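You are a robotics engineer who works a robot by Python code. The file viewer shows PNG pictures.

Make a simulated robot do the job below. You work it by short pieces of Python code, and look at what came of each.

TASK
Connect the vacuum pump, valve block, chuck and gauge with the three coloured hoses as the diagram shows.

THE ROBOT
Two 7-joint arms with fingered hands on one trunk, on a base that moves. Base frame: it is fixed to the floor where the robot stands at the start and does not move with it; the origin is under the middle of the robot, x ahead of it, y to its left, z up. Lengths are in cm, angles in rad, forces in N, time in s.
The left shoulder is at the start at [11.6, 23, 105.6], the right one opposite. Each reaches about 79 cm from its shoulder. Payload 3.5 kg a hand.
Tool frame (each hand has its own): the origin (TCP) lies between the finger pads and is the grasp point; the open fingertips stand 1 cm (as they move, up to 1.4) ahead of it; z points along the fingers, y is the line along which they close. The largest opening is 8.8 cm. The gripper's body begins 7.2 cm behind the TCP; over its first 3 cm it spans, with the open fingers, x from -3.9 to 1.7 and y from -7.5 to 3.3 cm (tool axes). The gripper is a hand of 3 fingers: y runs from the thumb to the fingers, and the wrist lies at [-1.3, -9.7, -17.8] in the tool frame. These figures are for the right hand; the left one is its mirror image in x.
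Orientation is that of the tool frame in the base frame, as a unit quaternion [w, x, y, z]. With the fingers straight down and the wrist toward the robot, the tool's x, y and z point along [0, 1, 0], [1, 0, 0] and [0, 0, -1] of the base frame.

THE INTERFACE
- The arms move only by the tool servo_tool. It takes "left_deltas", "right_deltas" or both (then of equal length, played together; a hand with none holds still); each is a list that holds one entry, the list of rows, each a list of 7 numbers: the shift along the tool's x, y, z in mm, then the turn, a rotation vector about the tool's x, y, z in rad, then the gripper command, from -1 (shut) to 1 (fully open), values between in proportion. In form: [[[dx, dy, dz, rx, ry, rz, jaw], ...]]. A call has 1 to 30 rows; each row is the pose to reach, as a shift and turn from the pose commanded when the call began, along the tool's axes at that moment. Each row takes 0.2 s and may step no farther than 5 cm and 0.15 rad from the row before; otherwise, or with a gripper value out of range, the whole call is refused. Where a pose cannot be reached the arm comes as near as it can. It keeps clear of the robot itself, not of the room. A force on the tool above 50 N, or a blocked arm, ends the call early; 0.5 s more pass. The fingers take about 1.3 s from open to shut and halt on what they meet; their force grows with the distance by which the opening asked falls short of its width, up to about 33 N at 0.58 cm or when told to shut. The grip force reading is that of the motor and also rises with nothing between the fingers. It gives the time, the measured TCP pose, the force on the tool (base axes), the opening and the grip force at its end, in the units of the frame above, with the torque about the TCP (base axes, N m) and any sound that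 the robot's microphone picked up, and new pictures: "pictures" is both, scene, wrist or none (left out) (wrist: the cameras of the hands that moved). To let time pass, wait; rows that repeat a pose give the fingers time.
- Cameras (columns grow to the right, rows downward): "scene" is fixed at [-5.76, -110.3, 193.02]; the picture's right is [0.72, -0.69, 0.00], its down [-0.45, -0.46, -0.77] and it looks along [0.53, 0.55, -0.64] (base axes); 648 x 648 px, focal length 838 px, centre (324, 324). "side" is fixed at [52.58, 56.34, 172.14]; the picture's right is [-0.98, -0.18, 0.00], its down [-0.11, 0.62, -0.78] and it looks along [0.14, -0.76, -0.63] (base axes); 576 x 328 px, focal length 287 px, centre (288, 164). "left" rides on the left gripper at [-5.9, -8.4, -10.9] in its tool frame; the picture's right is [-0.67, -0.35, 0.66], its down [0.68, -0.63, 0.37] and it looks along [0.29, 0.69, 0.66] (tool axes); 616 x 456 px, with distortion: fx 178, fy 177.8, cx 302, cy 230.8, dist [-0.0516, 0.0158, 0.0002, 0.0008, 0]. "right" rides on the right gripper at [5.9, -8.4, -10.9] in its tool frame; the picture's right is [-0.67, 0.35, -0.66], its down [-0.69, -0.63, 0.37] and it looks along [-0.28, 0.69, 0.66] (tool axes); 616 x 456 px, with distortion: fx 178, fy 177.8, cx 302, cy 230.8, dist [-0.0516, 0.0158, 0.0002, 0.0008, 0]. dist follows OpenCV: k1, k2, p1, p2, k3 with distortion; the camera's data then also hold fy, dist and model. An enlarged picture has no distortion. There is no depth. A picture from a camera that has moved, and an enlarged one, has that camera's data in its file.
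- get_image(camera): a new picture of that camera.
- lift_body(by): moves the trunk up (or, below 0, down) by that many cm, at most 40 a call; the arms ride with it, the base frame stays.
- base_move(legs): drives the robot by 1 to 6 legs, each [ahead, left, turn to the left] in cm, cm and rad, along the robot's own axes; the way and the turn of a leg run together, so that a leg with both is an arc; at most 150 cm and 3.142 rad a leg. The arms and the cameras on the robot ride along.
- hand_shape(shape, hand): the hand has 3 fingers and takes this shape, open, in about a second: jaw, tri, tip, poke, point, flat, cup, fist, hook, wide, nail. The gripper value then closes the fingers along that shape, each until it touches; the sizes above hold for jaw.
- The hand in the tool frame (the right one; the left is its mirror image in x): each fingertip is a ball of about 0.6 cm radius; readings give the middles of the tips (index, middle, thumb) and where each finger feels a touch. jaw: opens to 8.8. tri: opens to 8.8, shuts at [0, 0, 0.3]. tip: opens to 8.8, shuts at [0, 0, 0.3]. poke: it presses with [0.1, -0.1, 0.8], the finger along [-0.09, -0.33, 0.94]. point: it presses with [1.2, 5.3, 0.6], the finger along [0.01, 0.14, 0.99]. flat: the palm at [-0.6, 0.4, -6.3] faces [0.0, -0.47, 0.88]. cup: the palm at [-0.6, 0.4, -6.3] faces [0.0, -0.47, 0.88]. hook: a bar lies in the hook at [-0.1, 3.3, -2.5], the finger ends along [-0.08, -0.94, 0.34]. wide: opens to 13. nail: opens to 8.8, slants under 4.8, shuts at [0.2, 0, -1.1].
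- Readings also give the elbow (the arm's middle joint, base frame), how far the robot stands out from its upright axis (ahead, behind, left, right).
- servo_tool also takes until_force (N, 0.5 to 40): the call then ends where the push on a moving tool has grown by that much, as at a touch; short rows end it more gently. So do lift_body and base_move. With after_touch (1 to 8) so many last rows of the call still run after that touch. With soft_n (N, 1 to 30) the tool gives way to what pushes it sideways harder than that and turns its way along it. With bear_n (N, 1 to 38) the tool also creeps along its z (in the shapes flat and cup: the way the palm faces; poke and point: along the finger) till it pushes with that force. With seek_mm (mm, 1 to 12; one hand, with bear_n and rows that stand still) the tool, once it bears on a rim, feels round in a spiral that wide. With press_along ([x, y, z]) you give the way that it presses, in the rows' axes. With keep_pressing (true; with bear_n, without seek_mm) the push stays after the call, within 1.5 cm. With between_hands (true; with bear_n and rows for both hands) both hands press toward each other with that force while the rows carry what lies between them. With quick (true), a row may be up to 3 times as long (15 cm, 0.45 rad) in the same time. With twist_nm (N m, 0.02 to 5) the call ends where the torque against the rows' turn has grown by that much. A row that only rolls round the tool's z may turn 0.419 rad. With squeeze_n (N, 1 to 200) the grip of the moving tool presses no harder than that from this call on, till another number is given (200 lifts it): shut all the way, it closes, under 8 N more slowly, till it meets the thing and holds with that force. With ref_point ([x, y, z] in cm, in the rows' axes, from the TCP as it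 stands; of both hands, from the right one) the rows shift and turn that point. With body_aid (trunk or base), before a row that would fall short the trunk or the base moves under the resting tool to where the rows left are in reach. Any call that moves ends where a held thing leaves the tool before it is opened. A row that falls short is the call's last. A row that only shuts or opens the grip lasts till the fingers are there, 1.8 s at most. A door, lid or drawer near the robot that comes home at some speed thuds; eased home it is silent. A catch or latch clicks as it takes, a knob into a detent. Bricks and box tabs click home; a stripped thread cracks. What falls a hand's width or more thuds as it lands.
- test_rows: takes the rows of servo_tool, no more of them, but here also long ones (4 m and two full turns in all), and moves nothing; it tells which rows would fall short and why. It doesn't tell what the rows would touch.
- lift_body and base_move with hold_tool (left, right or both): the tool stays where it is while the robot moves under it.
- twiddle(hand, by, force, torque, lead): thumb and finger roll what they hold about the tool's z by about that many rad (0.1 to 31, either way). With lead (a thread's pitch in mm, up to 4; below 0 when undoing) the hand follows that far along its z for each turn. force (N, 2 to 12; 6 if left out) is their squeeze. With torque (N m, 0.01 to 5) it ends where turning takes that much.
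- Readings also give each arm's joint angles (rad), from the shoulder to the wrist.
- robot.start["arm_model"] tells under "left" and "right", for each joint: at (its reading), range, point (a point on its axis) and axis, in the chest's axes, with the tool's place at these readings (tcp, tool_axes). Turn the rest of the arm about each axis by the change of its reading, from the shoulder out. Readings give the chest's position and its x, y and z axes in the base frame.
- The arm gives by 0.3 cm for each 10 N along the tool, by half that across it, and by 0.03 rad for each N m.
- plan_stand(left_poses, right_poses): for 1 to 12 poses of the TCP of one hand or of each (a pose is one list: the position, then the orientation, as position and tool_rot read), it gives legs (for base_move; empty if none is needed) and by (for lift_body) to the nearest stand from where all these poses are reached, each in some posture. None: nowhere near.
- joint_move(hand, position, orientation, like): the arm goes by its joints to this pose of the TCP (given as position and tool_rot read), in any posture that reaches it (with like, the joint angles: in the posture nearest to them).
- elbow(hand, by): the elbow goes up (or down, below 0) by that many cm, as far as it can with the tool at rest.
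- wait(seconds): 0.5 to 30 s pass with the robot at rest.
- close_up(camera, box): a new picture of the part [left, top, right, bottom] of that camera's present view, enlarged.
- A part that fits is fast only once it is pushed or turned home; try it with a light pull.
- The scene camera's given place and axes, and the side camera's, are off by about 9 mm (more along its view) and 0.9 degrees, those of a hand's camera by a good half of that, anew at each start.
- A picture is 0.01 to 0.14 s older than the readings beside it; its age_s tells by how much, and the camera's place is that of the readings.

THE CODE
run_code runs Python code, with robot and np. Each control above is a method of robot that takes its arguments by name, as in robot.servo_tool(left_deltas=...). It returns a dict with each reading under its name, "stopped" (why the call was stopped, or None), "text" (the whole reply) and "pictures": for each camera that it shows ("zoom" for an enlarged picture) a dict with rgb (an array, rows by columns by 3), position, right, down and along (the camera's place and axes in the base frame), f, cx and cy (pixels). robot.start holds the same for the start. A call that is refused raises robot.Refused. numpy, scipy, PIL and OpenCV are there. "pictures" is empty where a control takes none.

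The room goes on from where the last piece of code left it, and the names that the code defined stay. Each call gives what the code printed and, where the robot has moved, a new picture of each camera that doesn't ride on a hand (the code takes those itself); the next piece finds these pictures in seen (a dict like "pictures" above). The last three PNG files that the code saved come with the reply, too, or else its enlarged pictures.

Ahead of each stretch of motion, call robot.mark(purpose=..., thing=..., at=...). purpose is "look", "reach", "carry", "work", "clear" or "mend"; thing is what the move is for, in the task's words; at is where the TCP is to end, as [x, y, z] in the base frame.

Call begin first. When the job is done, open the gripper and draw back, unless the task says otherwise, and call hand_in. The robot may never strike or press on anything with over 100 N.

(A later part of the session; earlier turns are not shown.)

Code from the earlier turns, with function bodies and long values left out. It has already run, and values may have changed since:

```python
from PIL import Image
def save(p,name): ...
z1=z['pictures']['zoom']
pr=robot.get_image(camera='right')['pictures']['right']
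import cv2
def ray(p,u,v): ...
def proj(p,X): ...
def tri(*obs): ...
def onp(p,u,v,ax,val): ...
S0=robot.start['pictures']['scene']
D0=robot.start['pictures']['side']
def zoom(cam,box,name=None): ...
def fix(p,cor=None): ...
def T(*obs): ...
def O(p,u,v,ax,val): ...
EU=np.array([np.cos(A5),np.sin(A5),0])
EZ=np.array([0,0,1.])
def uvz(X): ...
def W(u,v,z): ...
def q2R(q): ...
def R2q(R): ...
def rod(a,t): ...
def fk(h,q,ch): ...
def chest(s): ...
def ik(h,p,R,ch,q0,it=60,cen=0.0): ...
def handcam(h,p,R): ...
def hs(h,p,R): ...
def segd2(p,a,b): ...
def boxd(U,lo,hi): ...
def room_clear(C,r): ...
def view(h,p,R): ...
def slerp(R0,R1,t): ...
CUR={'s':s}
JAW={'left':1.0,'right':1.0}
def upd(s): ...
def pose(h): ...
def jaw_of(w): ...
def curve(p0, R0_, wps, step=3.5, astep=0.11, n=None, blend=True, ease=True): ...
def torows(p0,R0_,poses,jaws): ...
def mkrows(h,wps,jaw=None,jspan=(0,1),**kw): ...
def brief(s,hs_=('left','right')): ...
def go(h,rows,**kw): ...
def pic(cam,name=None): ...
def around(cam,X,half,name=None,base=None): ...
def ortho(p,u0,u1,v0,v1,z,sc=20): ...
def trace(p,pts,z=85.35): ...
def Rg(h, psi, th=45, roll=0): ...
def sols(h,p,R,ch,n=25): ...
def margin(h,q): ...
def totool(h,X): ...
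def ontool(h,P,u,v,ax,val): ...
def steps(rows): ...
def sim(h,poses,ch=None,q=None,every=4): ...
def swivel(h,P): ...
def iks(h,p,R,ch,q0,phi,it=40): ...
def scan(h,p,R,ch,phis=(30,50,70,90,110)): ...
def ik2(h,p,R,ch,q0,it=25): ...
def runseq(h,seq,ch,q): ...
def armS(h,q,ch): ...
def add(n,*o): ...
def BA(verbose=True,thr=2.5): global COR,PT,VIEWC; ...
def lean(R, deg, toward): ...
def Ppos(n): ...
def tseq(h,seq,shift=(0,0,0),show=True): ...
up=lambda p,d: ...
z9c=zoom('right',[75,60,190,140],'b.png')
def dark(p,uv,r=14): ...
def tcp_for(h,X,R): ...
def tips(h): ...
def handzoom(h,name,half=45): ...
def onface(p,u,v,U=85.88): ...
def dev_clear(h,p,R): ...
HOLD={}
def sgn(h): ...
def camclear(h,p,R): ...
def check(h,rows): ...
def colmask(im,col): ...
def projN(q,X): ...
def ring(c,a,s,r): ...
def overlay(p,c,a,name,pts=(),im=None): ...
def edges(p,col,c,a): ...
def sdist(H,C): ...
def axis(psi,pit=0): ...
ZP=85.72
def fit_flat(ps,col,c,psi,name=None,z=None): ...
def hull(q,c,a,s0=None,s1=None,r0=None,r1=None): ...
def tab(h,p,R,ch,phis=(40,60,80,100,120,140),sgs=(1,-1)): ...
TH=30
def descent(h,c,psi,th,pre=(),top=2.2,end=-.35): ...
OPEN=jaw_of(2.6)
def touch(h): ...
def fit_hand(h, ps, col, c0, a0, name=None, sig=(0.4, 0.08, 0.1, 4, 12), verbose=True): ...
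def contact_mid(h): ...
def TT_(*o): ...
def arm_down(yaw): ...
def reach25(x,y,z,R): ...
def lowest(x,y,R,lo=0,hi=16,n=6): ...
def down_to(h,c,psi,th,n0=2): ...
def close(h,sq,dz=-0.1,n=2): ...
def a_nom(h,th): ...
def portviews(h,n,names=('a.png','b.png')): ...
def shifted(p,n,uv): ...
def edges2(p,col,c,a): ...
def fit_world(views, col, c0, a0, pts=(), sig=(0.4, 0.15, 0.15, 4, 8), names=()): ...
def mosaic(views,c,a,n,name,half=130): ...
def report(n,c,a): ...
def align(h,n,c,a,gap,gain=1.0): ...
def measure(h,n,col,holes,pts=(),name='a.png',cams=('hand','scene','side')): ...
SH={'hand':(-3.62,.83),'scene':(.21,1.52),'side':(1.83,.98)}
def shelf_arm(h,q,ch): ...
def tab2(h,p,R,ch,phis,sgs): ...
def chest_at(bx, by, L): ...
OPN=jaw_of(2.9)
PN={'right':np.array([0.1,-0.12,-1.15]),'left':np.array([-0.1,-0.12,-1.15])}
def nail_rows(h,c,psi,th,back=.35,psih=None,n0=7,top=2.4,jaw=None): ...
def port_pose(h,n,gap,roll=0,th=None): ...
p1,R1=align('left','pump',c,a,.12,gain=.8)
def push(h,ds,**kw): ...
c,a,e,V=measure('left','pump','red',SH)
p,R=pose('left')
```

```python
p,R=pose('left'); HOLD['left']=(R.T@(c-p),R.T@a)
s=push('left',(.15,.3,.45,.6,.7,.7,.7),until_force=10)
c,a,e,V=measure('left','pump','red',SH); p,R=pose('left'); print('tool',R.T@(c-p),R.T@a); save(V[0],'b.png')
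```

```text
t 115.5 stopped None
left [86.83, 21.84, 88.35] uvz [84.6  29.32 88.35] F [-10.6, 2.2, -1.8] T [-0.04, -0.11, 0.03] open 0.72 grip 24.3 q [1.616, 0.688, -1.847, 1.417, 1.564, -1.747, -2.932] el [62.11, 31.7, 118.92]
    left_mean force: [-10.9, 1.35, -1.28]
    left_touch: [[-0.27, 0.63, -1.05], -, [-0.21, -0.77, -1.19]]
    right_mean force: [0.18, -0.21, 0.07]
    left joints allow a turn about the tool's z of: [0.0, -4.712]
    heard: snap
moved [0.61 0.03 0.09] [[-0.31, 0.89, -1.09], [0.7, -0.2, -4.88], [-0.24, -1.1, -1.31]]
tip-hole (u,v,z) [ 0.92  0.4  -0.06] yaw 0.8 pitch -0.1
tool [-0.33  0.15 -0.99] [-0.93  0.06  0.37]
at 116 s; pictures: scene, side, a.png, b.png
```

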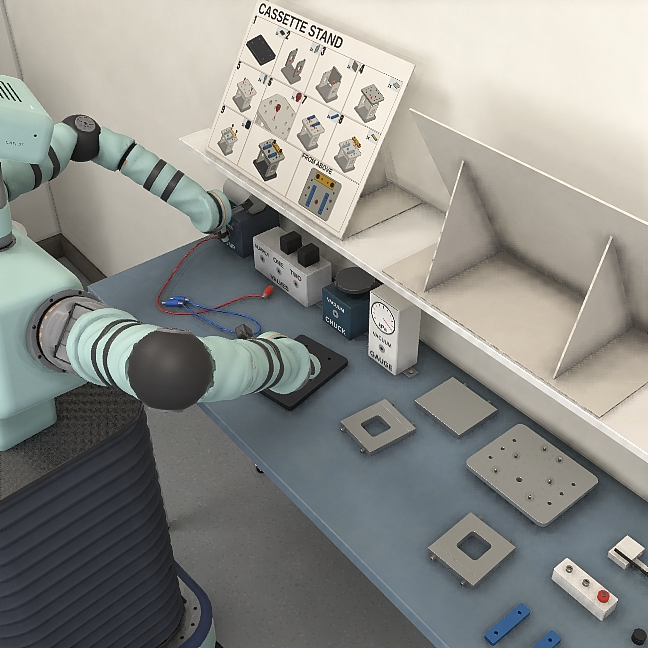

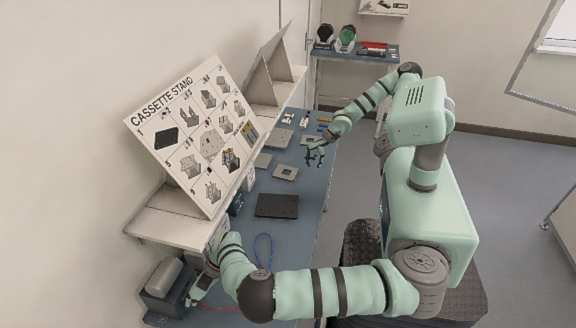

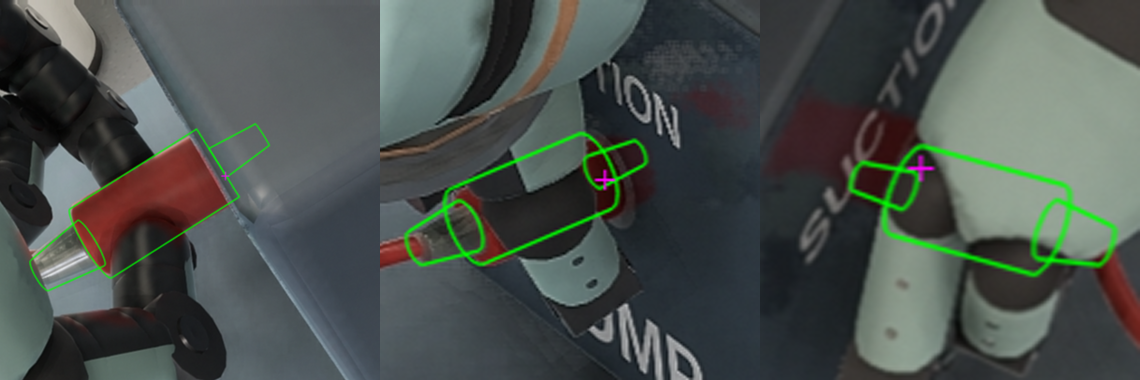

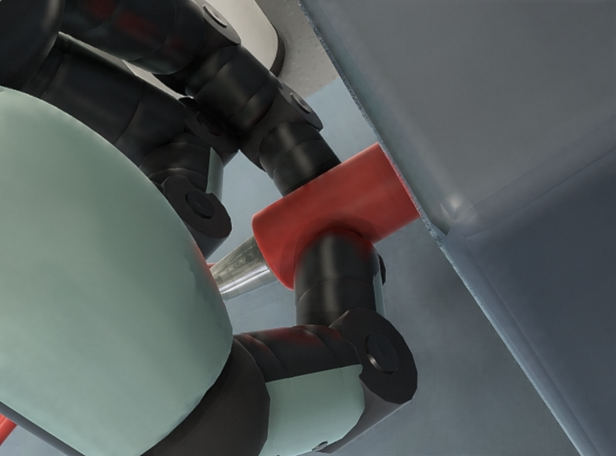

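```python
s=push('left',(-.15,-.3,-.42,-.42,-.42))
z52=around('scene',PT['pump']-EU*1.8,54,'a.png',dict(S0))
```

```text
t 116.6 stopped None
left [86.59, 21.83, 88.23] uvz [84.36 29.29 88.23] F [-3.4, 0.7, 0.3] T [0.0, -0.03, 0.04] open 0.71 grip 23.7 q [1.618, 0.693, -1.848, 1.431, 1.564, -1.752, -2.922] el [62.32, 31.83, 118.77]
    left_mean force: [-3.25, 1.16, 0.29]
    left_touch: [[-0.26, 0.59, -1.12], -, [-0.22, -0.82, -1.21]]
    right_mean force: [-0.11, -0.2, -0.14]
    left joints allow a turn about the tool's z of: [0.175, -4.712]
moved [-0.24 -0.03 -0.12] [[-0.31, 0.89, -1.09], [0.7, -0.2, -4.88], [-0.34, -1.24, -1.26]]
at 117 s; pictures: scene, side, a.png
```

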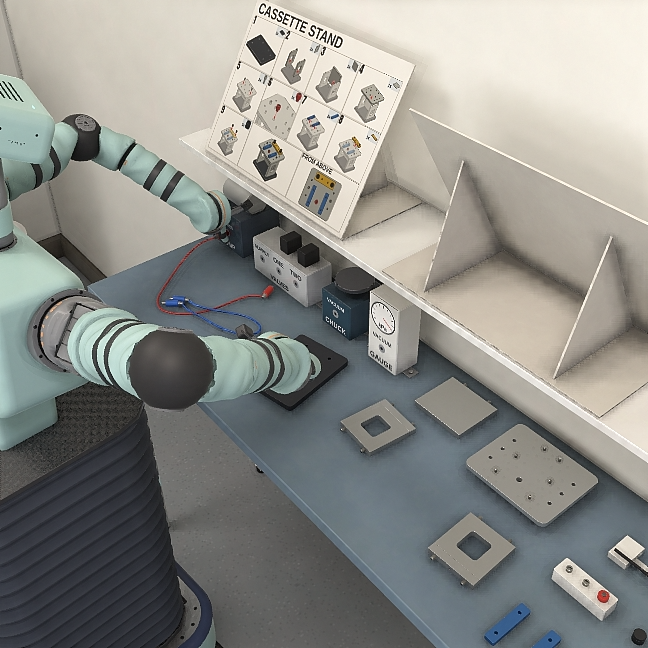

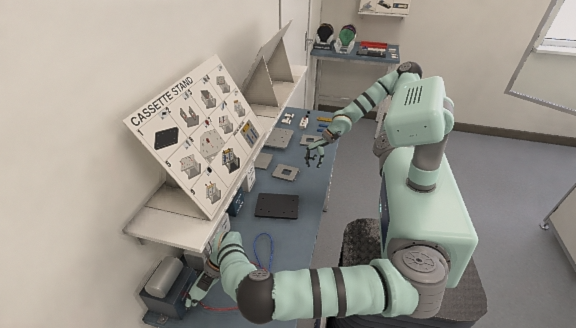

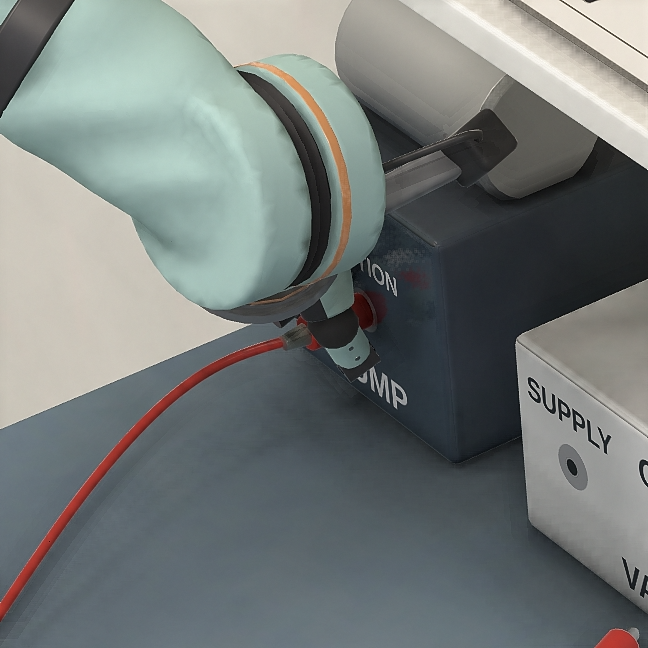

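```python
def meanF(h):
    for l in CUR['s']['text'].split('\n'):
        if l.startswith(h+'_mean force'): return uvz(np.array(eval(l.split(':',1)[1])))
    return uvz(CUR['s'][h+'_ft_force'])
s=push('left',(-.2,-.33,-.33,-.33)); F=meanF('left'); print('pull',F)
def release(h,far=None):
    p,R=pose(h); poses=[(p+EU*.1,R),(p+EU*.1,R),(p-EU*.3+EZ*.6,R),(p-EU*1.2+EZ*1.8,R),(p-EU*2.6+EZ*3.0,R),(p-EU*3.6+EZ*3.6,R)]
    robot.mark(purpose='clear',thing='hose plug',at=[float(x) for x in poses[-1][0]])
    return go(h,torows(p,R,poses,[jaw_of(3.2)]*6))
if F[0]>1.5:
    s=release('left')
    z53=zoom('scene',[145,205,305,365],'a.png'); Image.fromarray(ortho(z53,54,88,-6,34,85.6,sc=18)).save('b.png')
```

```text
t 117.9 stopped None
left [86.45, 21.79, 88.37] uvz [84.22 29.24 88.37] F [3.9, 0.3, -0.1] T [-0.02, 0.06, -0.01] open 0.71 grip 23.9 q [1.621, 0.698, -1.85, 1.449, 1.569, -1.759, -2.909] el [62.11, 32.05, 118.76]
    left_mean force: [3.76, 0.71, -0.48]
    left_touch: [[-0.32, 0.48, -1.14], -, [-0.3, -0.96, -1.2]]
    right_mean force: [0.17, -0.16, -0.06]
    left joints allow a turn about the tool's z of: [0.175, -4.712]
moved [-0.14 -0.05  0.14] [[-0.34, 0.76, -1.16], [0.7, -0.2, -4.88], [-0.46, -1.2, -1.24]]
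pull [ 3.68  1.04 -0.48]
t 120.4 stopped None
left [82.81, 22.01, 91.73] uvz [80.58 29.14 91.73] F [0.1, 0.3, 0.8] T [0.01, -0.02, 0.0] open 3.25 grip 0.1 q [1.712, 0.806, -1.873, 1.688, 1.655, -1.857, -2.775] el [61.01, 33.7, 122.53]
    left joints allow a turn about the tool's z of: [0.349, -4.712]
at 120 s; pictures: scene, side, a.png, b.png
```

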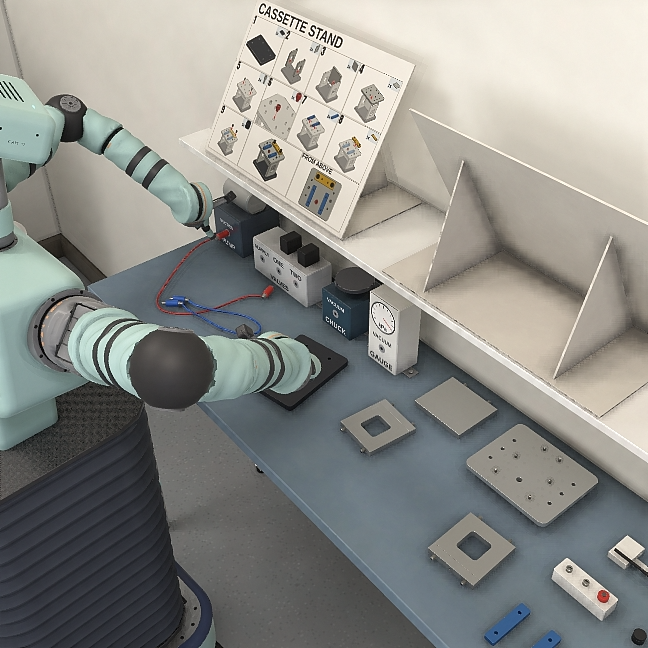

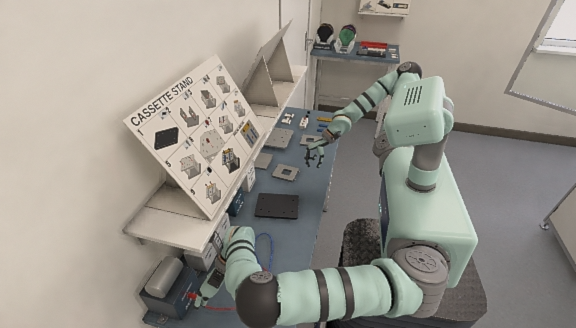

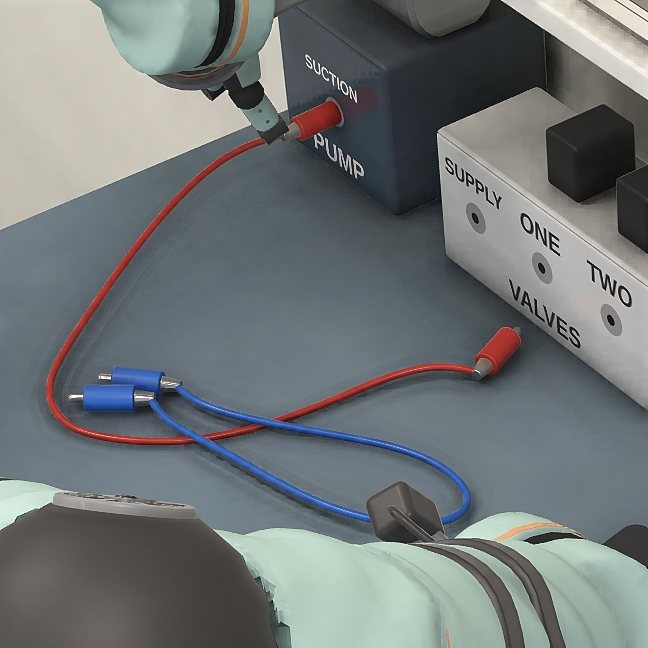

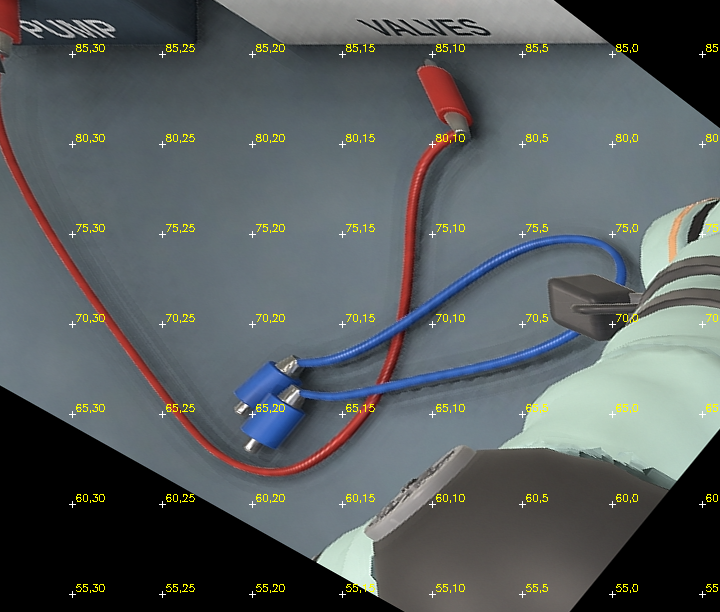

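```python
print('knob two',[uvz(O(z1,*uv,2,93.5)) for uv in((288,268),(312,287),(352,267))],'top',uvz(T((z1,312,254),(z9c,470,37))[0]))
print('knob one',[uvz(O(z53,*uv,2,93.5)) for uv in((548,178),(585,203),(634,177))])
z54=zoom('scene',[240,264,294,318]); cRB,psRB=fit_flat([z54],'red',W(82.7,9.4,ZP),25,'a.png')
# camera housing in the tool frame, from the scene picture of the left hand
print('housing',[ontool('left',V[1],*uv,0,-6.3) for uv in()] )
for th,ph in((22,10),(22,15),(27,15),(27,20),(30,20)):
    R=Rg('left',ph,th); G=cRB-axis(np.radians(psRB))*.35-R@PN['left']; print(th,ph,'camera',uvz(G+R@np.array([-6.2,-9.1,-11.6])),'thumb knuckle',uvz(G+R@np.array([-.2,-3.6,-1.9])))
```

```text
knob two [array([87.85,  5.12, 93.5 ]), array([87.74,  2.2 , 93.5 ]), array([91.42,  2.33, 93.5 ])] top [87.24  0.81 97.15]
knob one [array([87.69, 11.05, 93.5 ]), array([87.8 ,  7.96, 93.5 ]), array([91.22,  8.24, 93.5 ])]
fit red [82.94  9.31 85.72] psi 25.5 med res 1.16
housing []
22 10 camera [85.9   0.62 97.69] thumb knuckle [83.04  5.7  86.45]
22 15 camera [86.63  0.94 97.69] thumb knuckle [83.34  5.75 86.45]
27 15 camera [85.62  0.66 97.8 ] thumb knuckle [83.28  5.73 86.43]
27 20 camera [86.35  0.96 97.8 ] thumb knuckle [83.58  5.8  86.43]
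30 20 camera [85.75  0.74 97.82] thumb knuckle [83.54  5.79 86.42]
at 120 s; pictures: a.png
```

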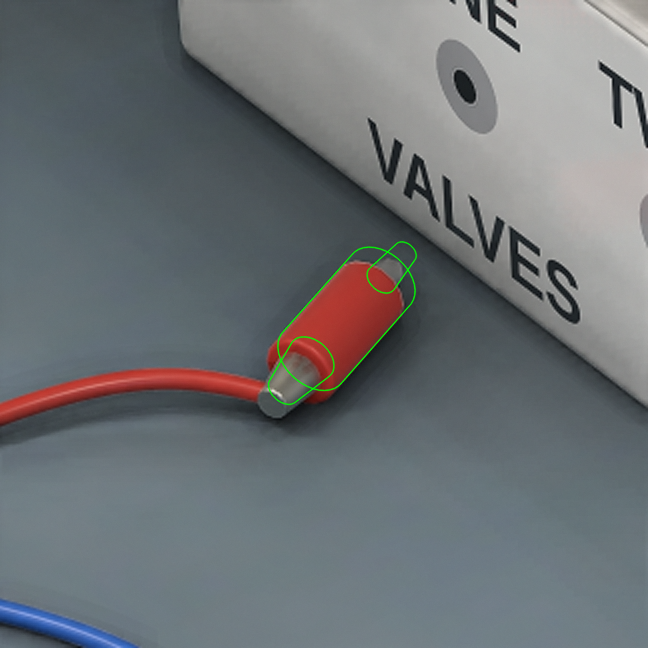

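```python
cRB=cRB-axis(np.radians(25.5))*.38; THB=26
def pre_nail(h,c,psi,th,psih,via=(),top=3.0,back=.35,**kw):
    R=Rg(h,psih,th); G=c-axis(np.radians(psi))*back-R@PN[h]
    rows,poses=mkrows(h,list(via)+[(G+EZ*top,R)],jaw=OPN,jspan=(0,.7),**kw); t=check(h,rows+torows(*pose(h),[(G,R)],[OPN])); print(len(rows),t)
    return rows,G,R,'every row' in t
rows,G,R,ok=pre_nail('left',cRB,25.5,THB,17,via=[(W(78,19,92),Rg('left',10,THB))],step=2.8)
if ok:
    robot.mark(purpose='reach',thing='red hose plug',at=[float(x) for x in G])
    s=go('left',rows)
    z55=around('left',cRB,45,None); cRB,psRB=fit_flat([z55],'red',cRB,25.5,'a.png')
```

```text
10 every row is in reach
t 122.9 stopped None
left [82.9, 2.05, 87.93] uvz [82.41  9.27 87.93] F [0.6, 0.0, 0.2] T [-0.03, 0.01, 0.02] open 3.04 grip 0.0 q [1.689, 0.042, -1.836, 0.833, 2.073, -2.063, -2.492] el [61.1, 12.68, 115.41]
    left joints allow a turn about the tool's z of: [0.873, -2.793]
fit red [82.67  9.19 85.72] psi 25.5 med res 1.0
at 123 s; pictures: scene, side, a.png
```

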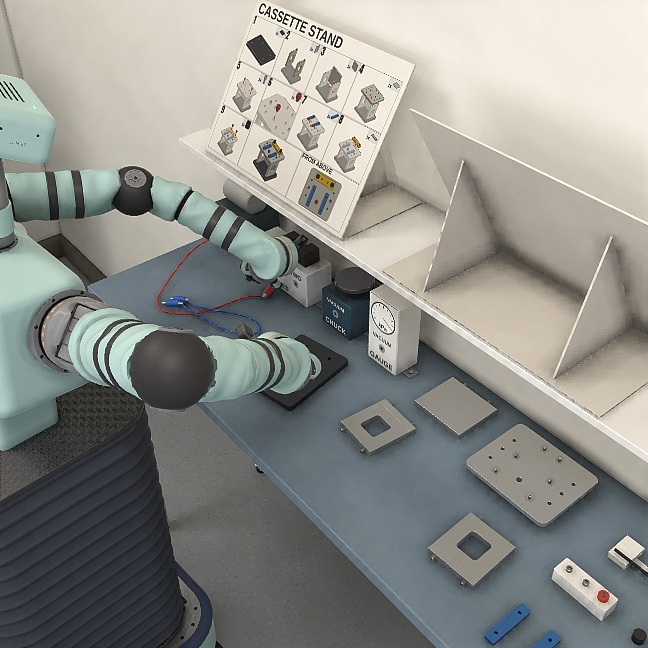

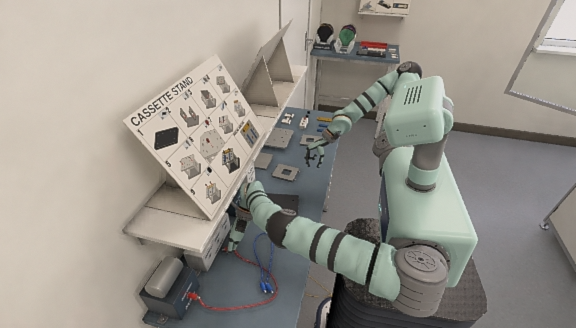

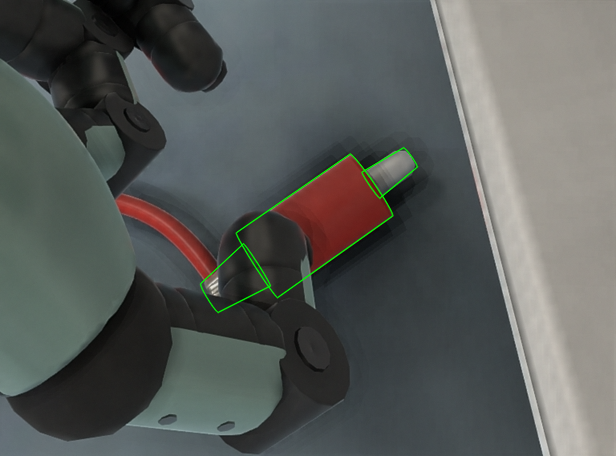

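```python
def grab(h,c,psi,th,psih,back=.35,sq=24):
    rows,G,R=nail_rows(h,c,psi,th,back=back,psih=psih,n0=1,top=2.3)
    s=go(h,rows,until_force=2.5); tp=tips(h); print(tp[[0,2]],'mid off',(tp[0]+tp[2])/2-uvz(c-axis(np.radians(psi))*back))
    t=touch(h)
    if tp[[0,2],2].mean()<85.93:
        close(h,sq,dz=-.03,n=3); return True
    return False
ok=grab('left',cRB,psRB,THB,17)
z56=around('left',cRB,45,'a.png')
```

```text
t 125.7 stopped stopped in row 10 (left hand): the force on the tool changed by as much as was asked; the commanded pose now lies on the row's line, as far along as the tool got
left [83.45, 2.08, 84.56] uvz [82.95  9.35 84.56] F [-0.4, -0.6, 1.5] T [-0.01, 0.0, 0.01] open 2.91 grip 0.0 q [1.539, -0.038, -1.676, 0.651, 1.838, -2.105, -2.552] el [59.57, 11.49, 110.88]
    left_touch: [[0.36, 1.75, -0.56], -, [0.21, -2.07, -0.53]]
    left joints allow a turn about the tool's z of: [0.873, -0.349]
    stopped in row 10 (left hand): the force on the tool changed by as much as was asked; the commanded pose now lies on the row's line, as far along as the tool got
[[81.94 11.2  85.59]
 [83.09  7.16 85.51]] mid off [ 0.16  0.14 -0.17]
t 126.8 stopped None
left [83.43, 2.07, 84.55] uvz [82.93  9.33 84.55] F [-0.6, -0.2, 2.3] T [-0.04, -0.02, -0.03] open 0.98 grip 16.7 q [1.538, -0.042, -1.677, 0.648, 1.836, -2.103, -2.553] el [59.57, 11.49, 110.88]
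    left_mean force: [0.25, -0.41, 2.27]
    left_touch: [[-0.03, 0.56, -0.78], -, [-0.04, -0.91, -0.87]]
    right_mean force: [-0.09, 0.18, 0.02]
    left joints allow a turn about the tool's z of: [0.873, -0.349]
[[-0.17, 0.93, -0.94], [0.66, -0.21, -3.99], [-0.23, -1.4, -1.08]] [[82.41 10.14 85.47]
 [83.08  7.91 85.61]]
at 127 s; pictures: scene, side, a.png
```

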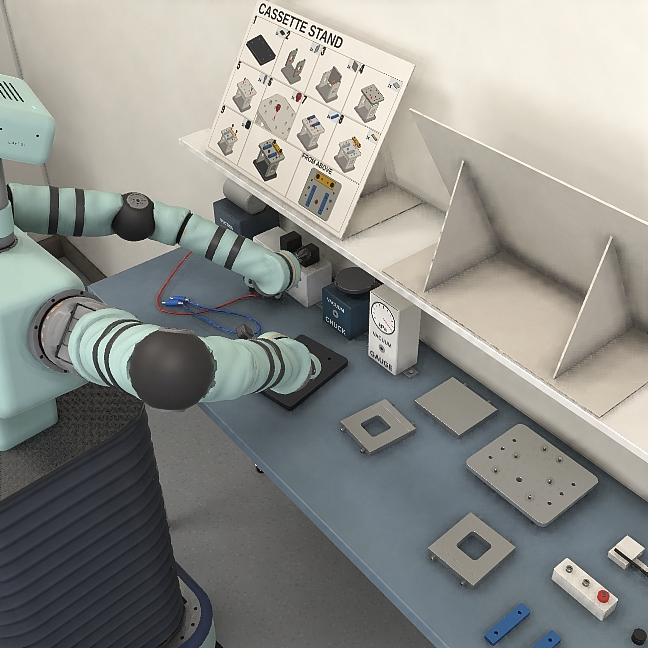

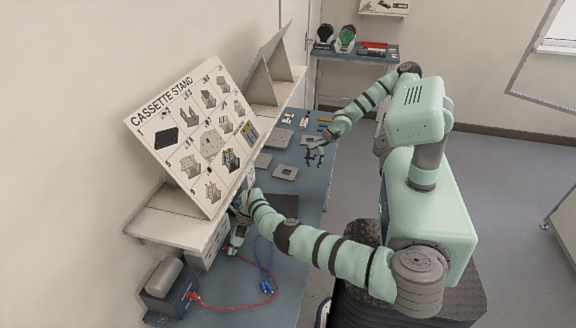

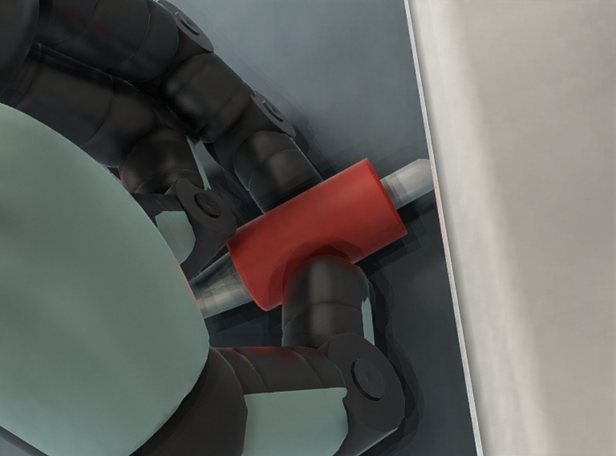

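```python
def carry_to(h,n,col,zh,th,via,roll,gap=.9,**kw):
    c,a=fit_hand(h,[zh],col,contact_mid(h)+a_nom(h,th)*.3+np.array([0,0,-.1]),a_nom(h,th),None,sig=(.4,.1,.12,5,2)); HOLD[h]=(c,a)
    P1=port_pose(h,n,gap,roll,th); p0,R0_=pose(h)
    wps=via(p0,R0_,P1)+[(P1[0]-EU*1.3,P1[1]),P1]
    rows,poses=mkrows(h,wps,**kw); t=check(h,rows+torows(p0,R0_,[(P1[0]+EU*(gap+1.1),P1[1])],[-1])); print(len(rows),steps(rows),t[:300],camclear(h,*port_pose(h,n,-.87,roll,th)))
    return rows,'every row' in t
def holes(h,n,name='b.png'):
    p,R=pose(h); b=dict(handcam(h,p,R),rgb=pr['rgb']); out={}; T_=[]
    for cam in('hand','scene','side'):
        z=around(h,PT[n]-EU*1.8,45,None,b) if cam=='hand' else around(cam,PT[n]-EU*1.8,54 if cam=='scene' else 27,None,dict(S0 if cam=='scene' else D0))
        u=proj(fix(z),PT[n]); w=cv2.getRectSubPix(np.ascontiguousarray(z['rgb']),(80,80),(float(u[0]-.5),float(u[1]-.5))); w=cv2.resize(w,(320,320),interpolation=cv2.INTER_CUBIC)
        cv2.drawMarker(w,(160,160),(255,0,255),cv2.MARKER_CROSS,9,1); T_.append(w)
        try: d=dark(z,u,11); out[cam]=np.array(d[:2])-u; print(cam,out[cam],d[2])
        except Exception as ex: print(cam,'none')
    Image.fromarray(np.hstack(T_)).save(name); return out
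rows,ok=carry_to('left','supply','red',z56,THB,lambda p0,R0_,P1:[(p0+EZ*2.6-EU*1.2,slerp(R0_,P1[1],.25))],2,step=1.6,astep=.09)
if ok:
    robot.mark(purpose='carry',thing='red hose plug to the SUPPLY port',at=[float(x) for x in Ppos('supply')])
    s=go('left',rows); SHS=holes('left','supply')
    c,a,e,V=measure('left','supply','red',{k:(0,0) for k in SH})
```

```text
in hand: d(ax,y,w,yaw,pitch) [-0.2   0.16 -0.13  0.49 -2.03] c [-0.18 -0.02 -1.  ] a [-0.91  0.01  0.41] tilt 24.0 med res 0.68
9 (np.float64(1.415708193929127), 0.05316401025937863) every row is in reach {'valves': 3.3, 'knobs': 1.6}
t 129.3 stopped None
left [83.86, 8.12, 88.57] uvz [82.83 15.4  88.57] F [0.2, -0.3, -0.3] T [-0.04, -0.01, 0.0] open 0.82 grip 11.0 q [1.56, 0.382, -1.63, 1.297, 1.703, -2.117, -2.63] el [62.83, 23.16, 114.7]
    left_touch: [[-0.29, 0.51, -1.12], -, [-0.15, -0.88, -1.26]]
    left joints allow a turn about the tool's z of: [0.524, -3.316]
hand [-2.81 -1.03] 89
scene [0.62 0.34] 110
side [-0.44  0.99] 47
tip-hole (u,v,z) [-0.87 -0.17  0.09] yaw -0.3 pitch -1.4
at 129 s; pictures: scene, side, b.png, a.png
```

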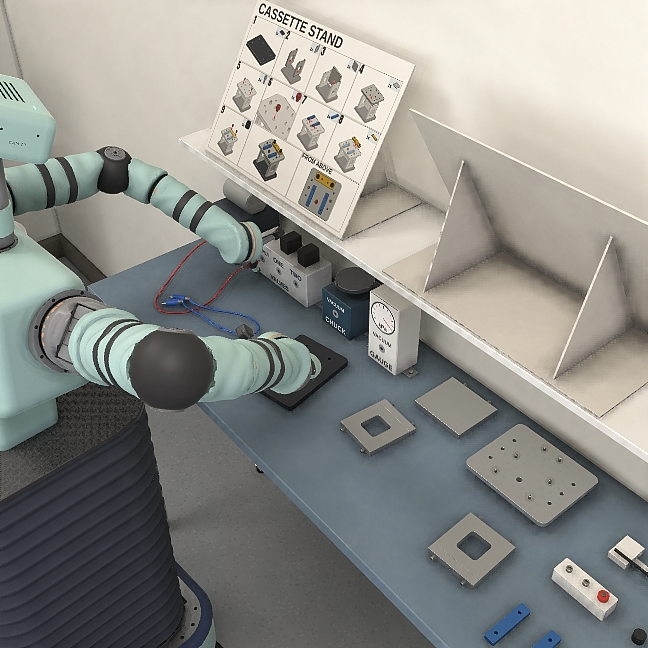

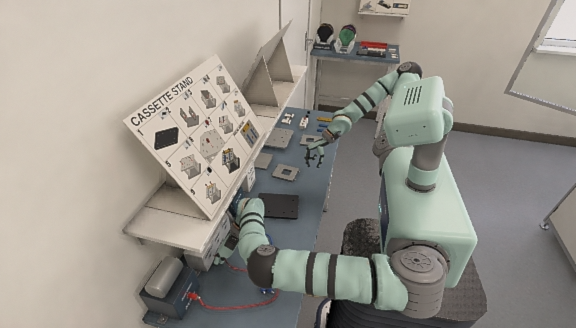

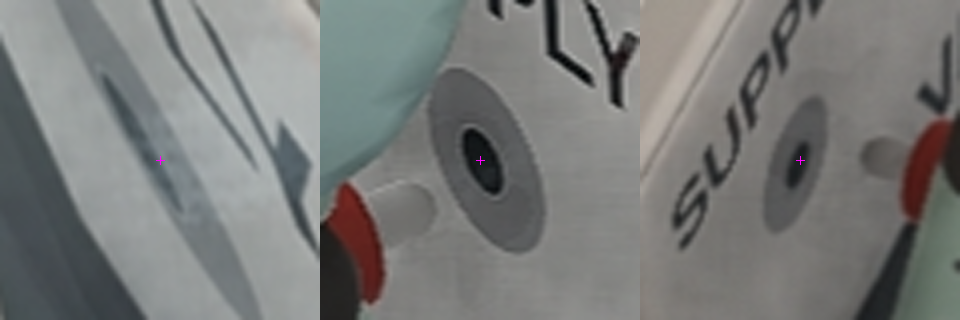

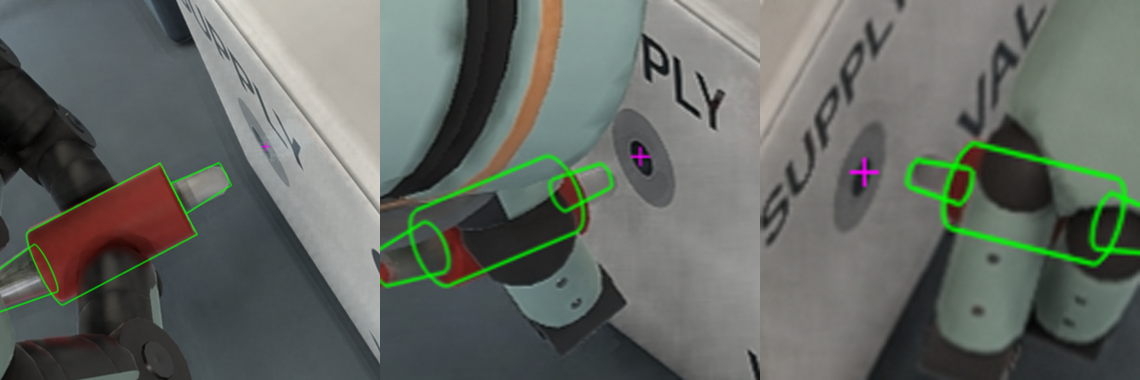

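```python
SHS={'hand':(-3.5,-3.0),'scene':(.62,.34),'side':(-.9,1.0)}
def kp(V,i,n,sh,tile):
    u=projN(fix(V[i]),PT[n]); return (i,1.97,*(u+(np.array(tile)-160)/4))
pts=[kp(V,1,'supply',0,(95,210)),kp(V,2,'supply',0,(240,158))]
c,a,e,V=measure('left','supply','red',SHS,pts=pts)
def insert(h,n,c,a,gain=.7,depth=1.5,F=15):
    p,R=pose(h); p1,R1=align(h,n,c,a,.12,gain)
    robot.mark(purpose='work',thing='hose plug into the port '+n,at=[float(x) for x in p1+EU*1.0])
    poses=[(p+(p1-p)*.6,slerp(R,R1,.7)),(p1,R1)]+[(p1+EU*d,R1) for d in np.r_[np.arange(.12,depth,.16),depth,depth,depth]]
    s=go(h,torows(p,R,poses,[-1]*len(poses)),until_force=F); print('advance',uvz(pose(h)[0]-p1),'F',meanF(h)); return s
if np.abs(e[1:]).max()<.35:
    s=insert('left','supply',c,a,depth=1.55)
    z57=around('scene',PT['supply']-EU*1.8,54,'b.png',dict(S0)); z58=around('side',PT['supply']-EU*1.8,27,'c.png',dict(D0))
```

```text
tip-hole (u,v,z) [-0.83 -0.35  0.08] yaw -3.5 pitch -0.9
t 132.2 stopped None
left [85.91, 8.23, 88.35] uvz [84.87 15.69 88.35] F [-8.5, 3.3, -1.0] T [-0.06, -0.09, 0.01] open 0.87 grip 23.6 q [1.546, 0.333, -1.607, 1.152, 1.663, -2.075, -2.707] el [62.86, 21.78, 114.33]
    left_mean force: [-9.12, 2.87, -0.39]
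    left_touch: [[-0.26, 0.51, -1.09], -, [-0.1, -0.88, -1.3]]
    right_mean force: [-0.12, -0.09, 0.01]
    left joints allow a turn about the tool's z of: [0.524, -3.491]
    heard: snap
advance [ 1.32  0.03 -0.12] F [-9.34  2.06 -0.39]
at 132 s; pictures: scene, side, a.png, b.png, c.png
```

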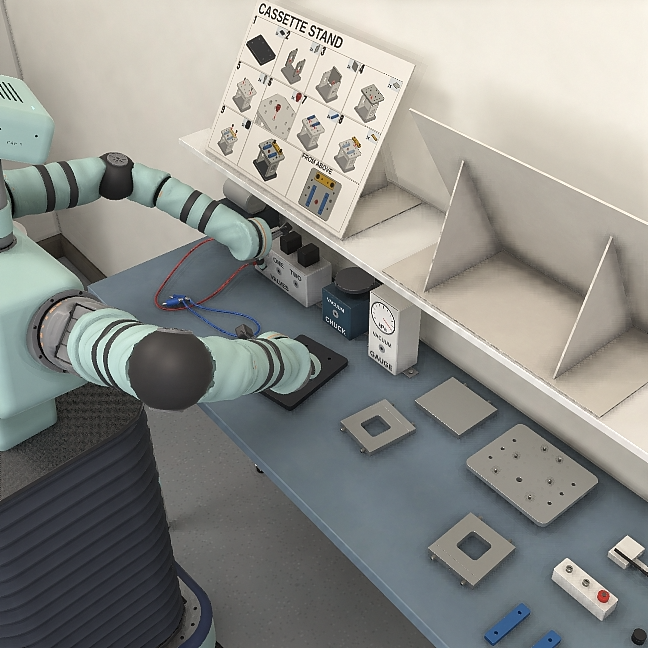

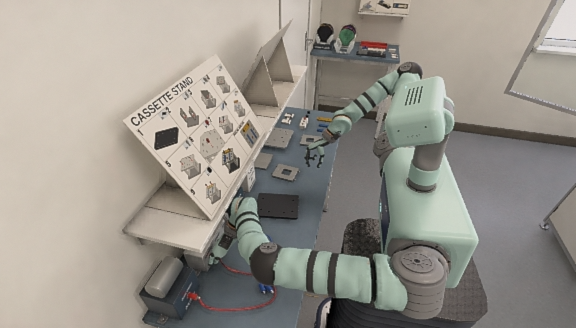

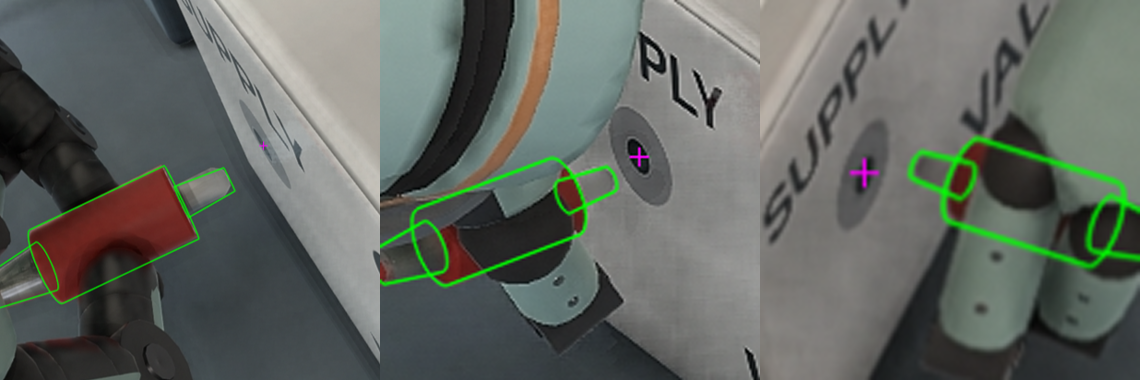

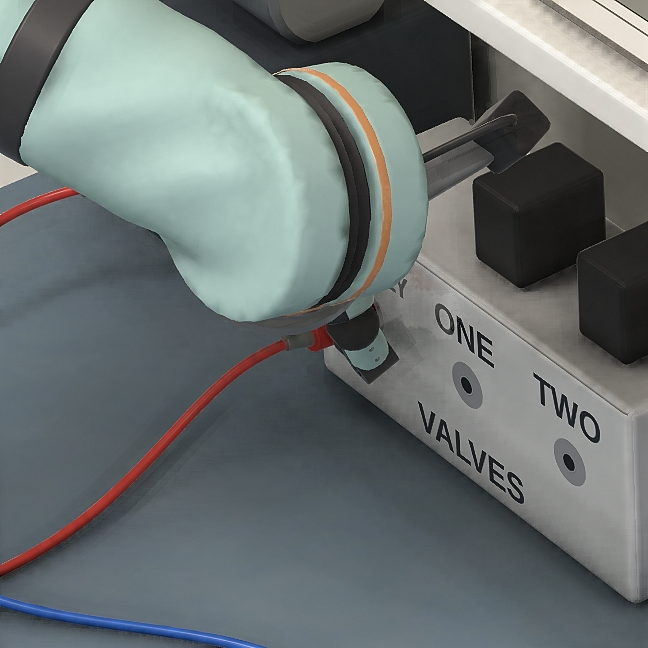

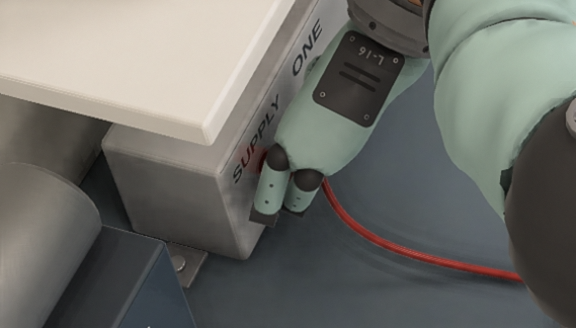

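```python
def tug(h):
    F=meanF(h); d=-( -F[0]+3.0)/19.0
    s=push(h,(d*.45,d*.8,d,d,d)); F=meanF(h); print('pull',F); return F[0]>1.3
if tug('left'):
    p,R=pose('left'); JAW['left']=-1
    first=[(p+EU*.1,R),(p+EU*.1,R),(p-EU*.3+EZ*.6,R),(p-EU*1.2+EZ*1.8,R)]
    poses,_=curve(first[-1][0],R,[(p-EU*5+EZ*6,R),(W(67,33,101),Rg('left',8,THB))],step=3.5,ease=True)
    rows=torows(p,R,first+poses,[jaw_of(3.2)]*(4+len(poses))); t=check('left',rows); print(t)
    if 'every row' in t:
        robot.mark(purpose='clear',thing='red hose plug',at=[float(x) for x in poses[-1][0]])
        s=go('left',rows)
        z59=zoom('scene',[145,205,305,365],'a.png'); Image.fromarray(ortho(z59,54,88,-6,34,85.6,sc=18)).save('b.png')
        p60=pic('right'); z60=around('right',W(66,18,ZP),42,'c.png',p60)
```

```text
t 133.7 stopped None
left [85.71, 8.26, 88.36] uvz [84.66 15.7  88.36] F [2.2, -0.4, -0.9] T [0.03, 0.02, -0.04] open 0.79 grip 23.8 q [1.55, 0.346, -1.611, 1.185, 1.681, -2.091, -2.681] el [62.89, 21.97, 114.36]
    left_mean force: [3.04, -0.34, -1.06]
    left_touch: [[-0.32, 0.34, -1.1], -, [-0.4, -0.83, -1.23]]
    right_mean force: [0.22, 0.31, -0.26]
    left joints allow a turn about the tool's z of: [0.524, -3.491]
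moved [-0.2   0.01  0.01] [[-0.28, 0.78, -1.08], [0.71, -0.16, -4.89], [-0.52, -1.27, -1.27]]
pull [ 3.06 -0.07 -1.06]
every row is in reach
t 137.9 stopped None
left [69.33, 26.93, 101.09] uvz [ 66.72  32.87 101.09] F [-0.9, 1.5, 0.6] T [0.01, -0.01, 0.01] open 3.24 grip 0.1 q [1.859, 1.192, -1.791, 2.328, 2.032, -2.257, -2.196] el [54.63, 42.27, 128.39]
    left joints allow a turn about the tool's z of: [0.524, -3.316]
at 138 s; pictures: scene, side, a.png, b.png, c.png
```

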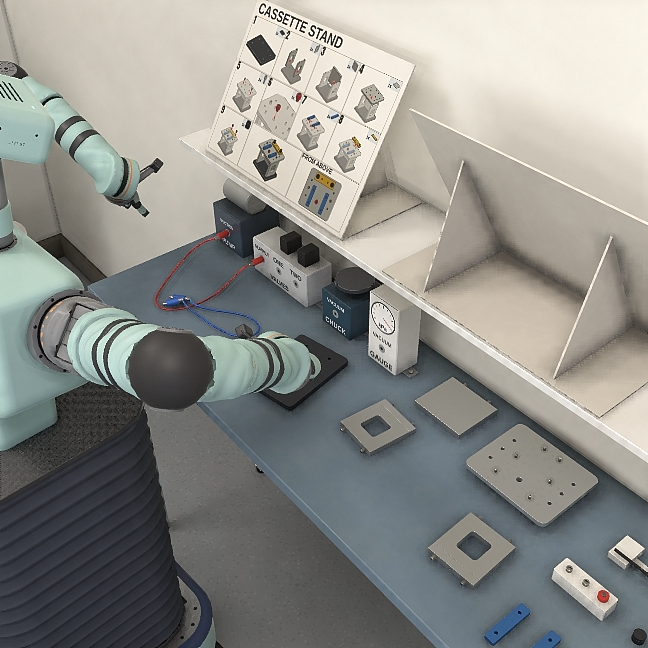

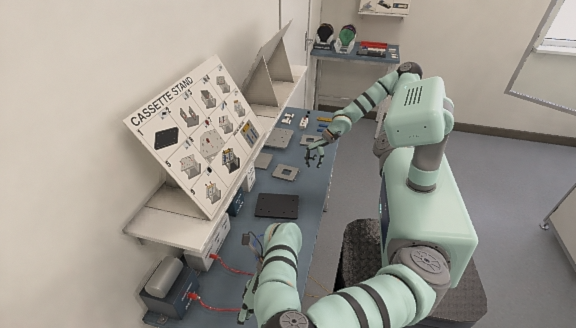

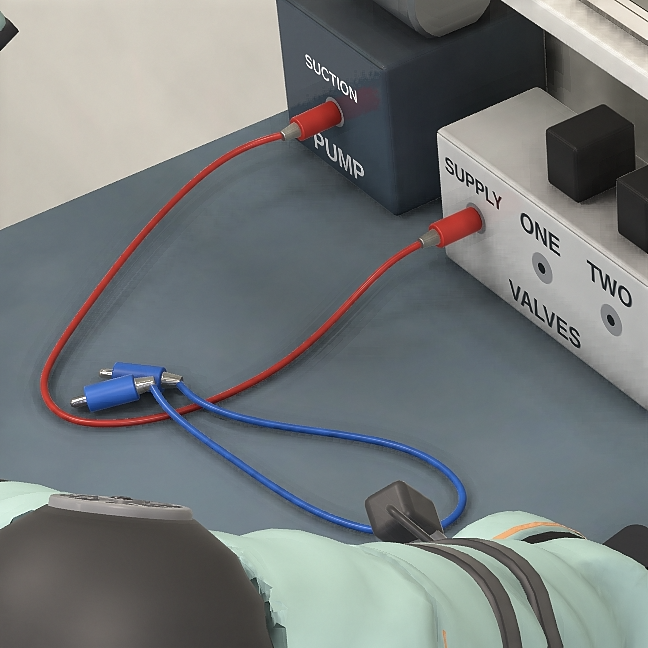

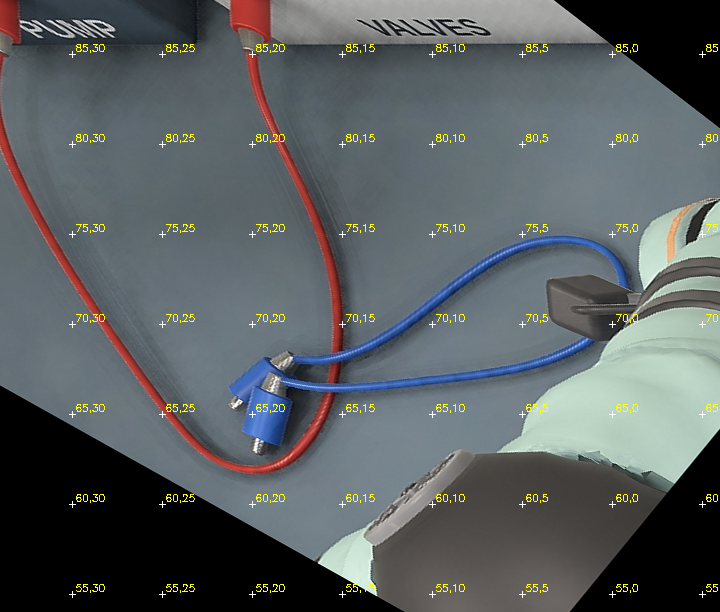

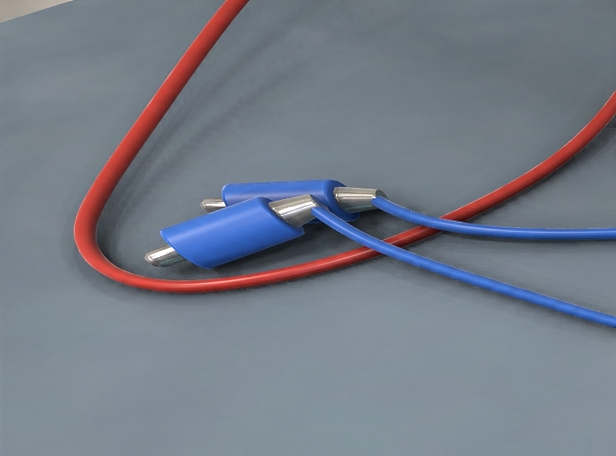

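```python
z61=zoom('scene',[150,274,204,328],'b.png')
tipB=TT_((z59,72,402),(z60,146,259)); tailB=TT_((z59,153,382),(z60,314,203)); print('B',uvz(tipB),uvz(tailB),np.linalg.norm(tipB-tailB))
tipA=TT_((z59,100,373),(z60,201,205)); tailA=TT_((z59,182,380),(z60,381,198)); print('A',uvz(tipA),uvz(tailA),np.linalg.norm(tipA-tailA))
aB=(tipB-tailB)/np.linalg.norm(tipB-tailB); cB=tailB+(tipB-tailB)*2.3/4.5; au=uvz(aB); psB=np.degrees(np.arctan2(au[1],au[0]))%360; print(uvz(cB),psB,np.degrees(np.arcsin(au[2])))
R=Rg('right',165,TH); G=tcp_for('right',cB+aB*.3,R)
wps=[(W(69,-16,97),Rg('right',92,TH,10)),(W(68,6,94),Rg('right',135,TH,4)),(G+EZ*4,R)]
rows,poses=mkrows('right',wps,jaw=jaw_of(2.3),step=4,astep=.12); print(len(rows),steps(rows),check('right',rows+torows(*pose('right'),[(G,R)],[OPEN])))
```

```text
B [62.93 19.75 85.67] [66.83 17.97 86.15] 4.318724302438681
A [65.29 20.84 85.81] [68.4  17.82 85.55] 4.339908370112018
[64.84 18.88 85.9 ] 155.45800558848498 -6.468051488248916
17 (np.float64(3.7821541887024765), 0.11346462566107443) right hand would fall short: row 15, 16, 17, 18 (row 15: joint 7 at its end (1 is at the shoulder); short by 2.4 cm and 0.087 rad; another posture of the arm reaches the last pose; with body_aid the robot looks for a place from which the rows are in reach)
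at 138 s; pictures: scene, side, b.png
```

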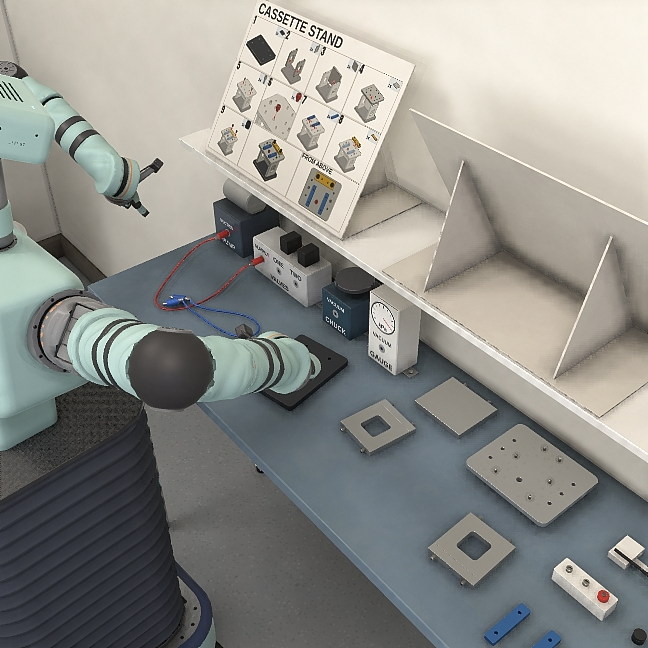

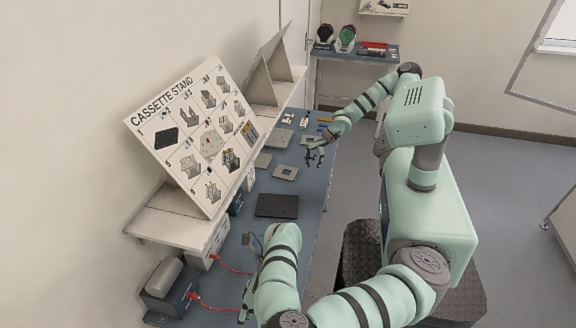

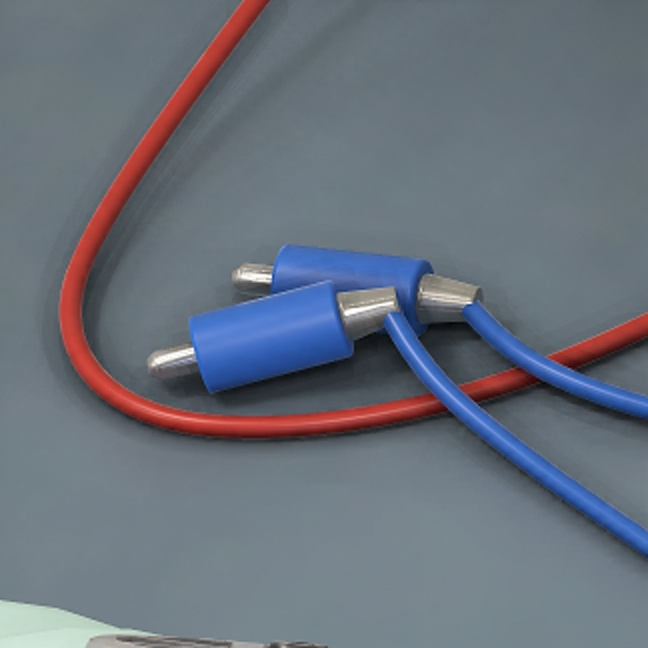

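```python
R=Rg('right',150,TH); G=tcp_for('right',cB+aB*.7,R)
wps=[(W(69,-16,97),Rg('right',92,TH,10)),(W(68,6,94),Rg('right',128,TH,4)),(G+EZ*4,R)]
rows,poses=mkrows('right',wps,jaw=jaw_of(2.25),step=4,astep=.12); t=check('right',rows+torows(*pose('right'),[(G,R)],[OPEN])); print(len(rows),steps(rows),t)
if 'every row' in t:
    robot.mark(purpose='reach',thing='blue hose plug',at=[float(x) for x in G])
    s=go('right',rows); print(s['right_fingertips'])
    z62=around('right',cB,45,None); im=overlay(z62,cB,aB,None); overlay(z62,tailA+(tipA-tailA)*.51,(tipA-tailA)/np.linalg.norm(tipA-tailA),'a.png',im=im)
```

```text
15 (np.float64(3.8693074232704214), 0.11084210394165138) every row is in reach
t 141.8 stopped None
right [65.98, 13.5, 90.0] uvz [64.55 19.2  90.  ] F [-0.7, 0.8, 0.3] T [-0.01, 0.02, -0.02] open 2.4 grip 0.0 q [1.29, 0.45, -1.3, 1.616, -1.953, 0.806, -2.813] el [60.69, -27.63, 108.32]
    right joints allow a turn about the tool's z of: [1.571, 0.0]
[[0.11, 1.72, 0.23], [-0.63, -0.29, -4.09], [0.01, -1.95, 0.16]]
at 142 s; pictures: scene, side, a.png
```

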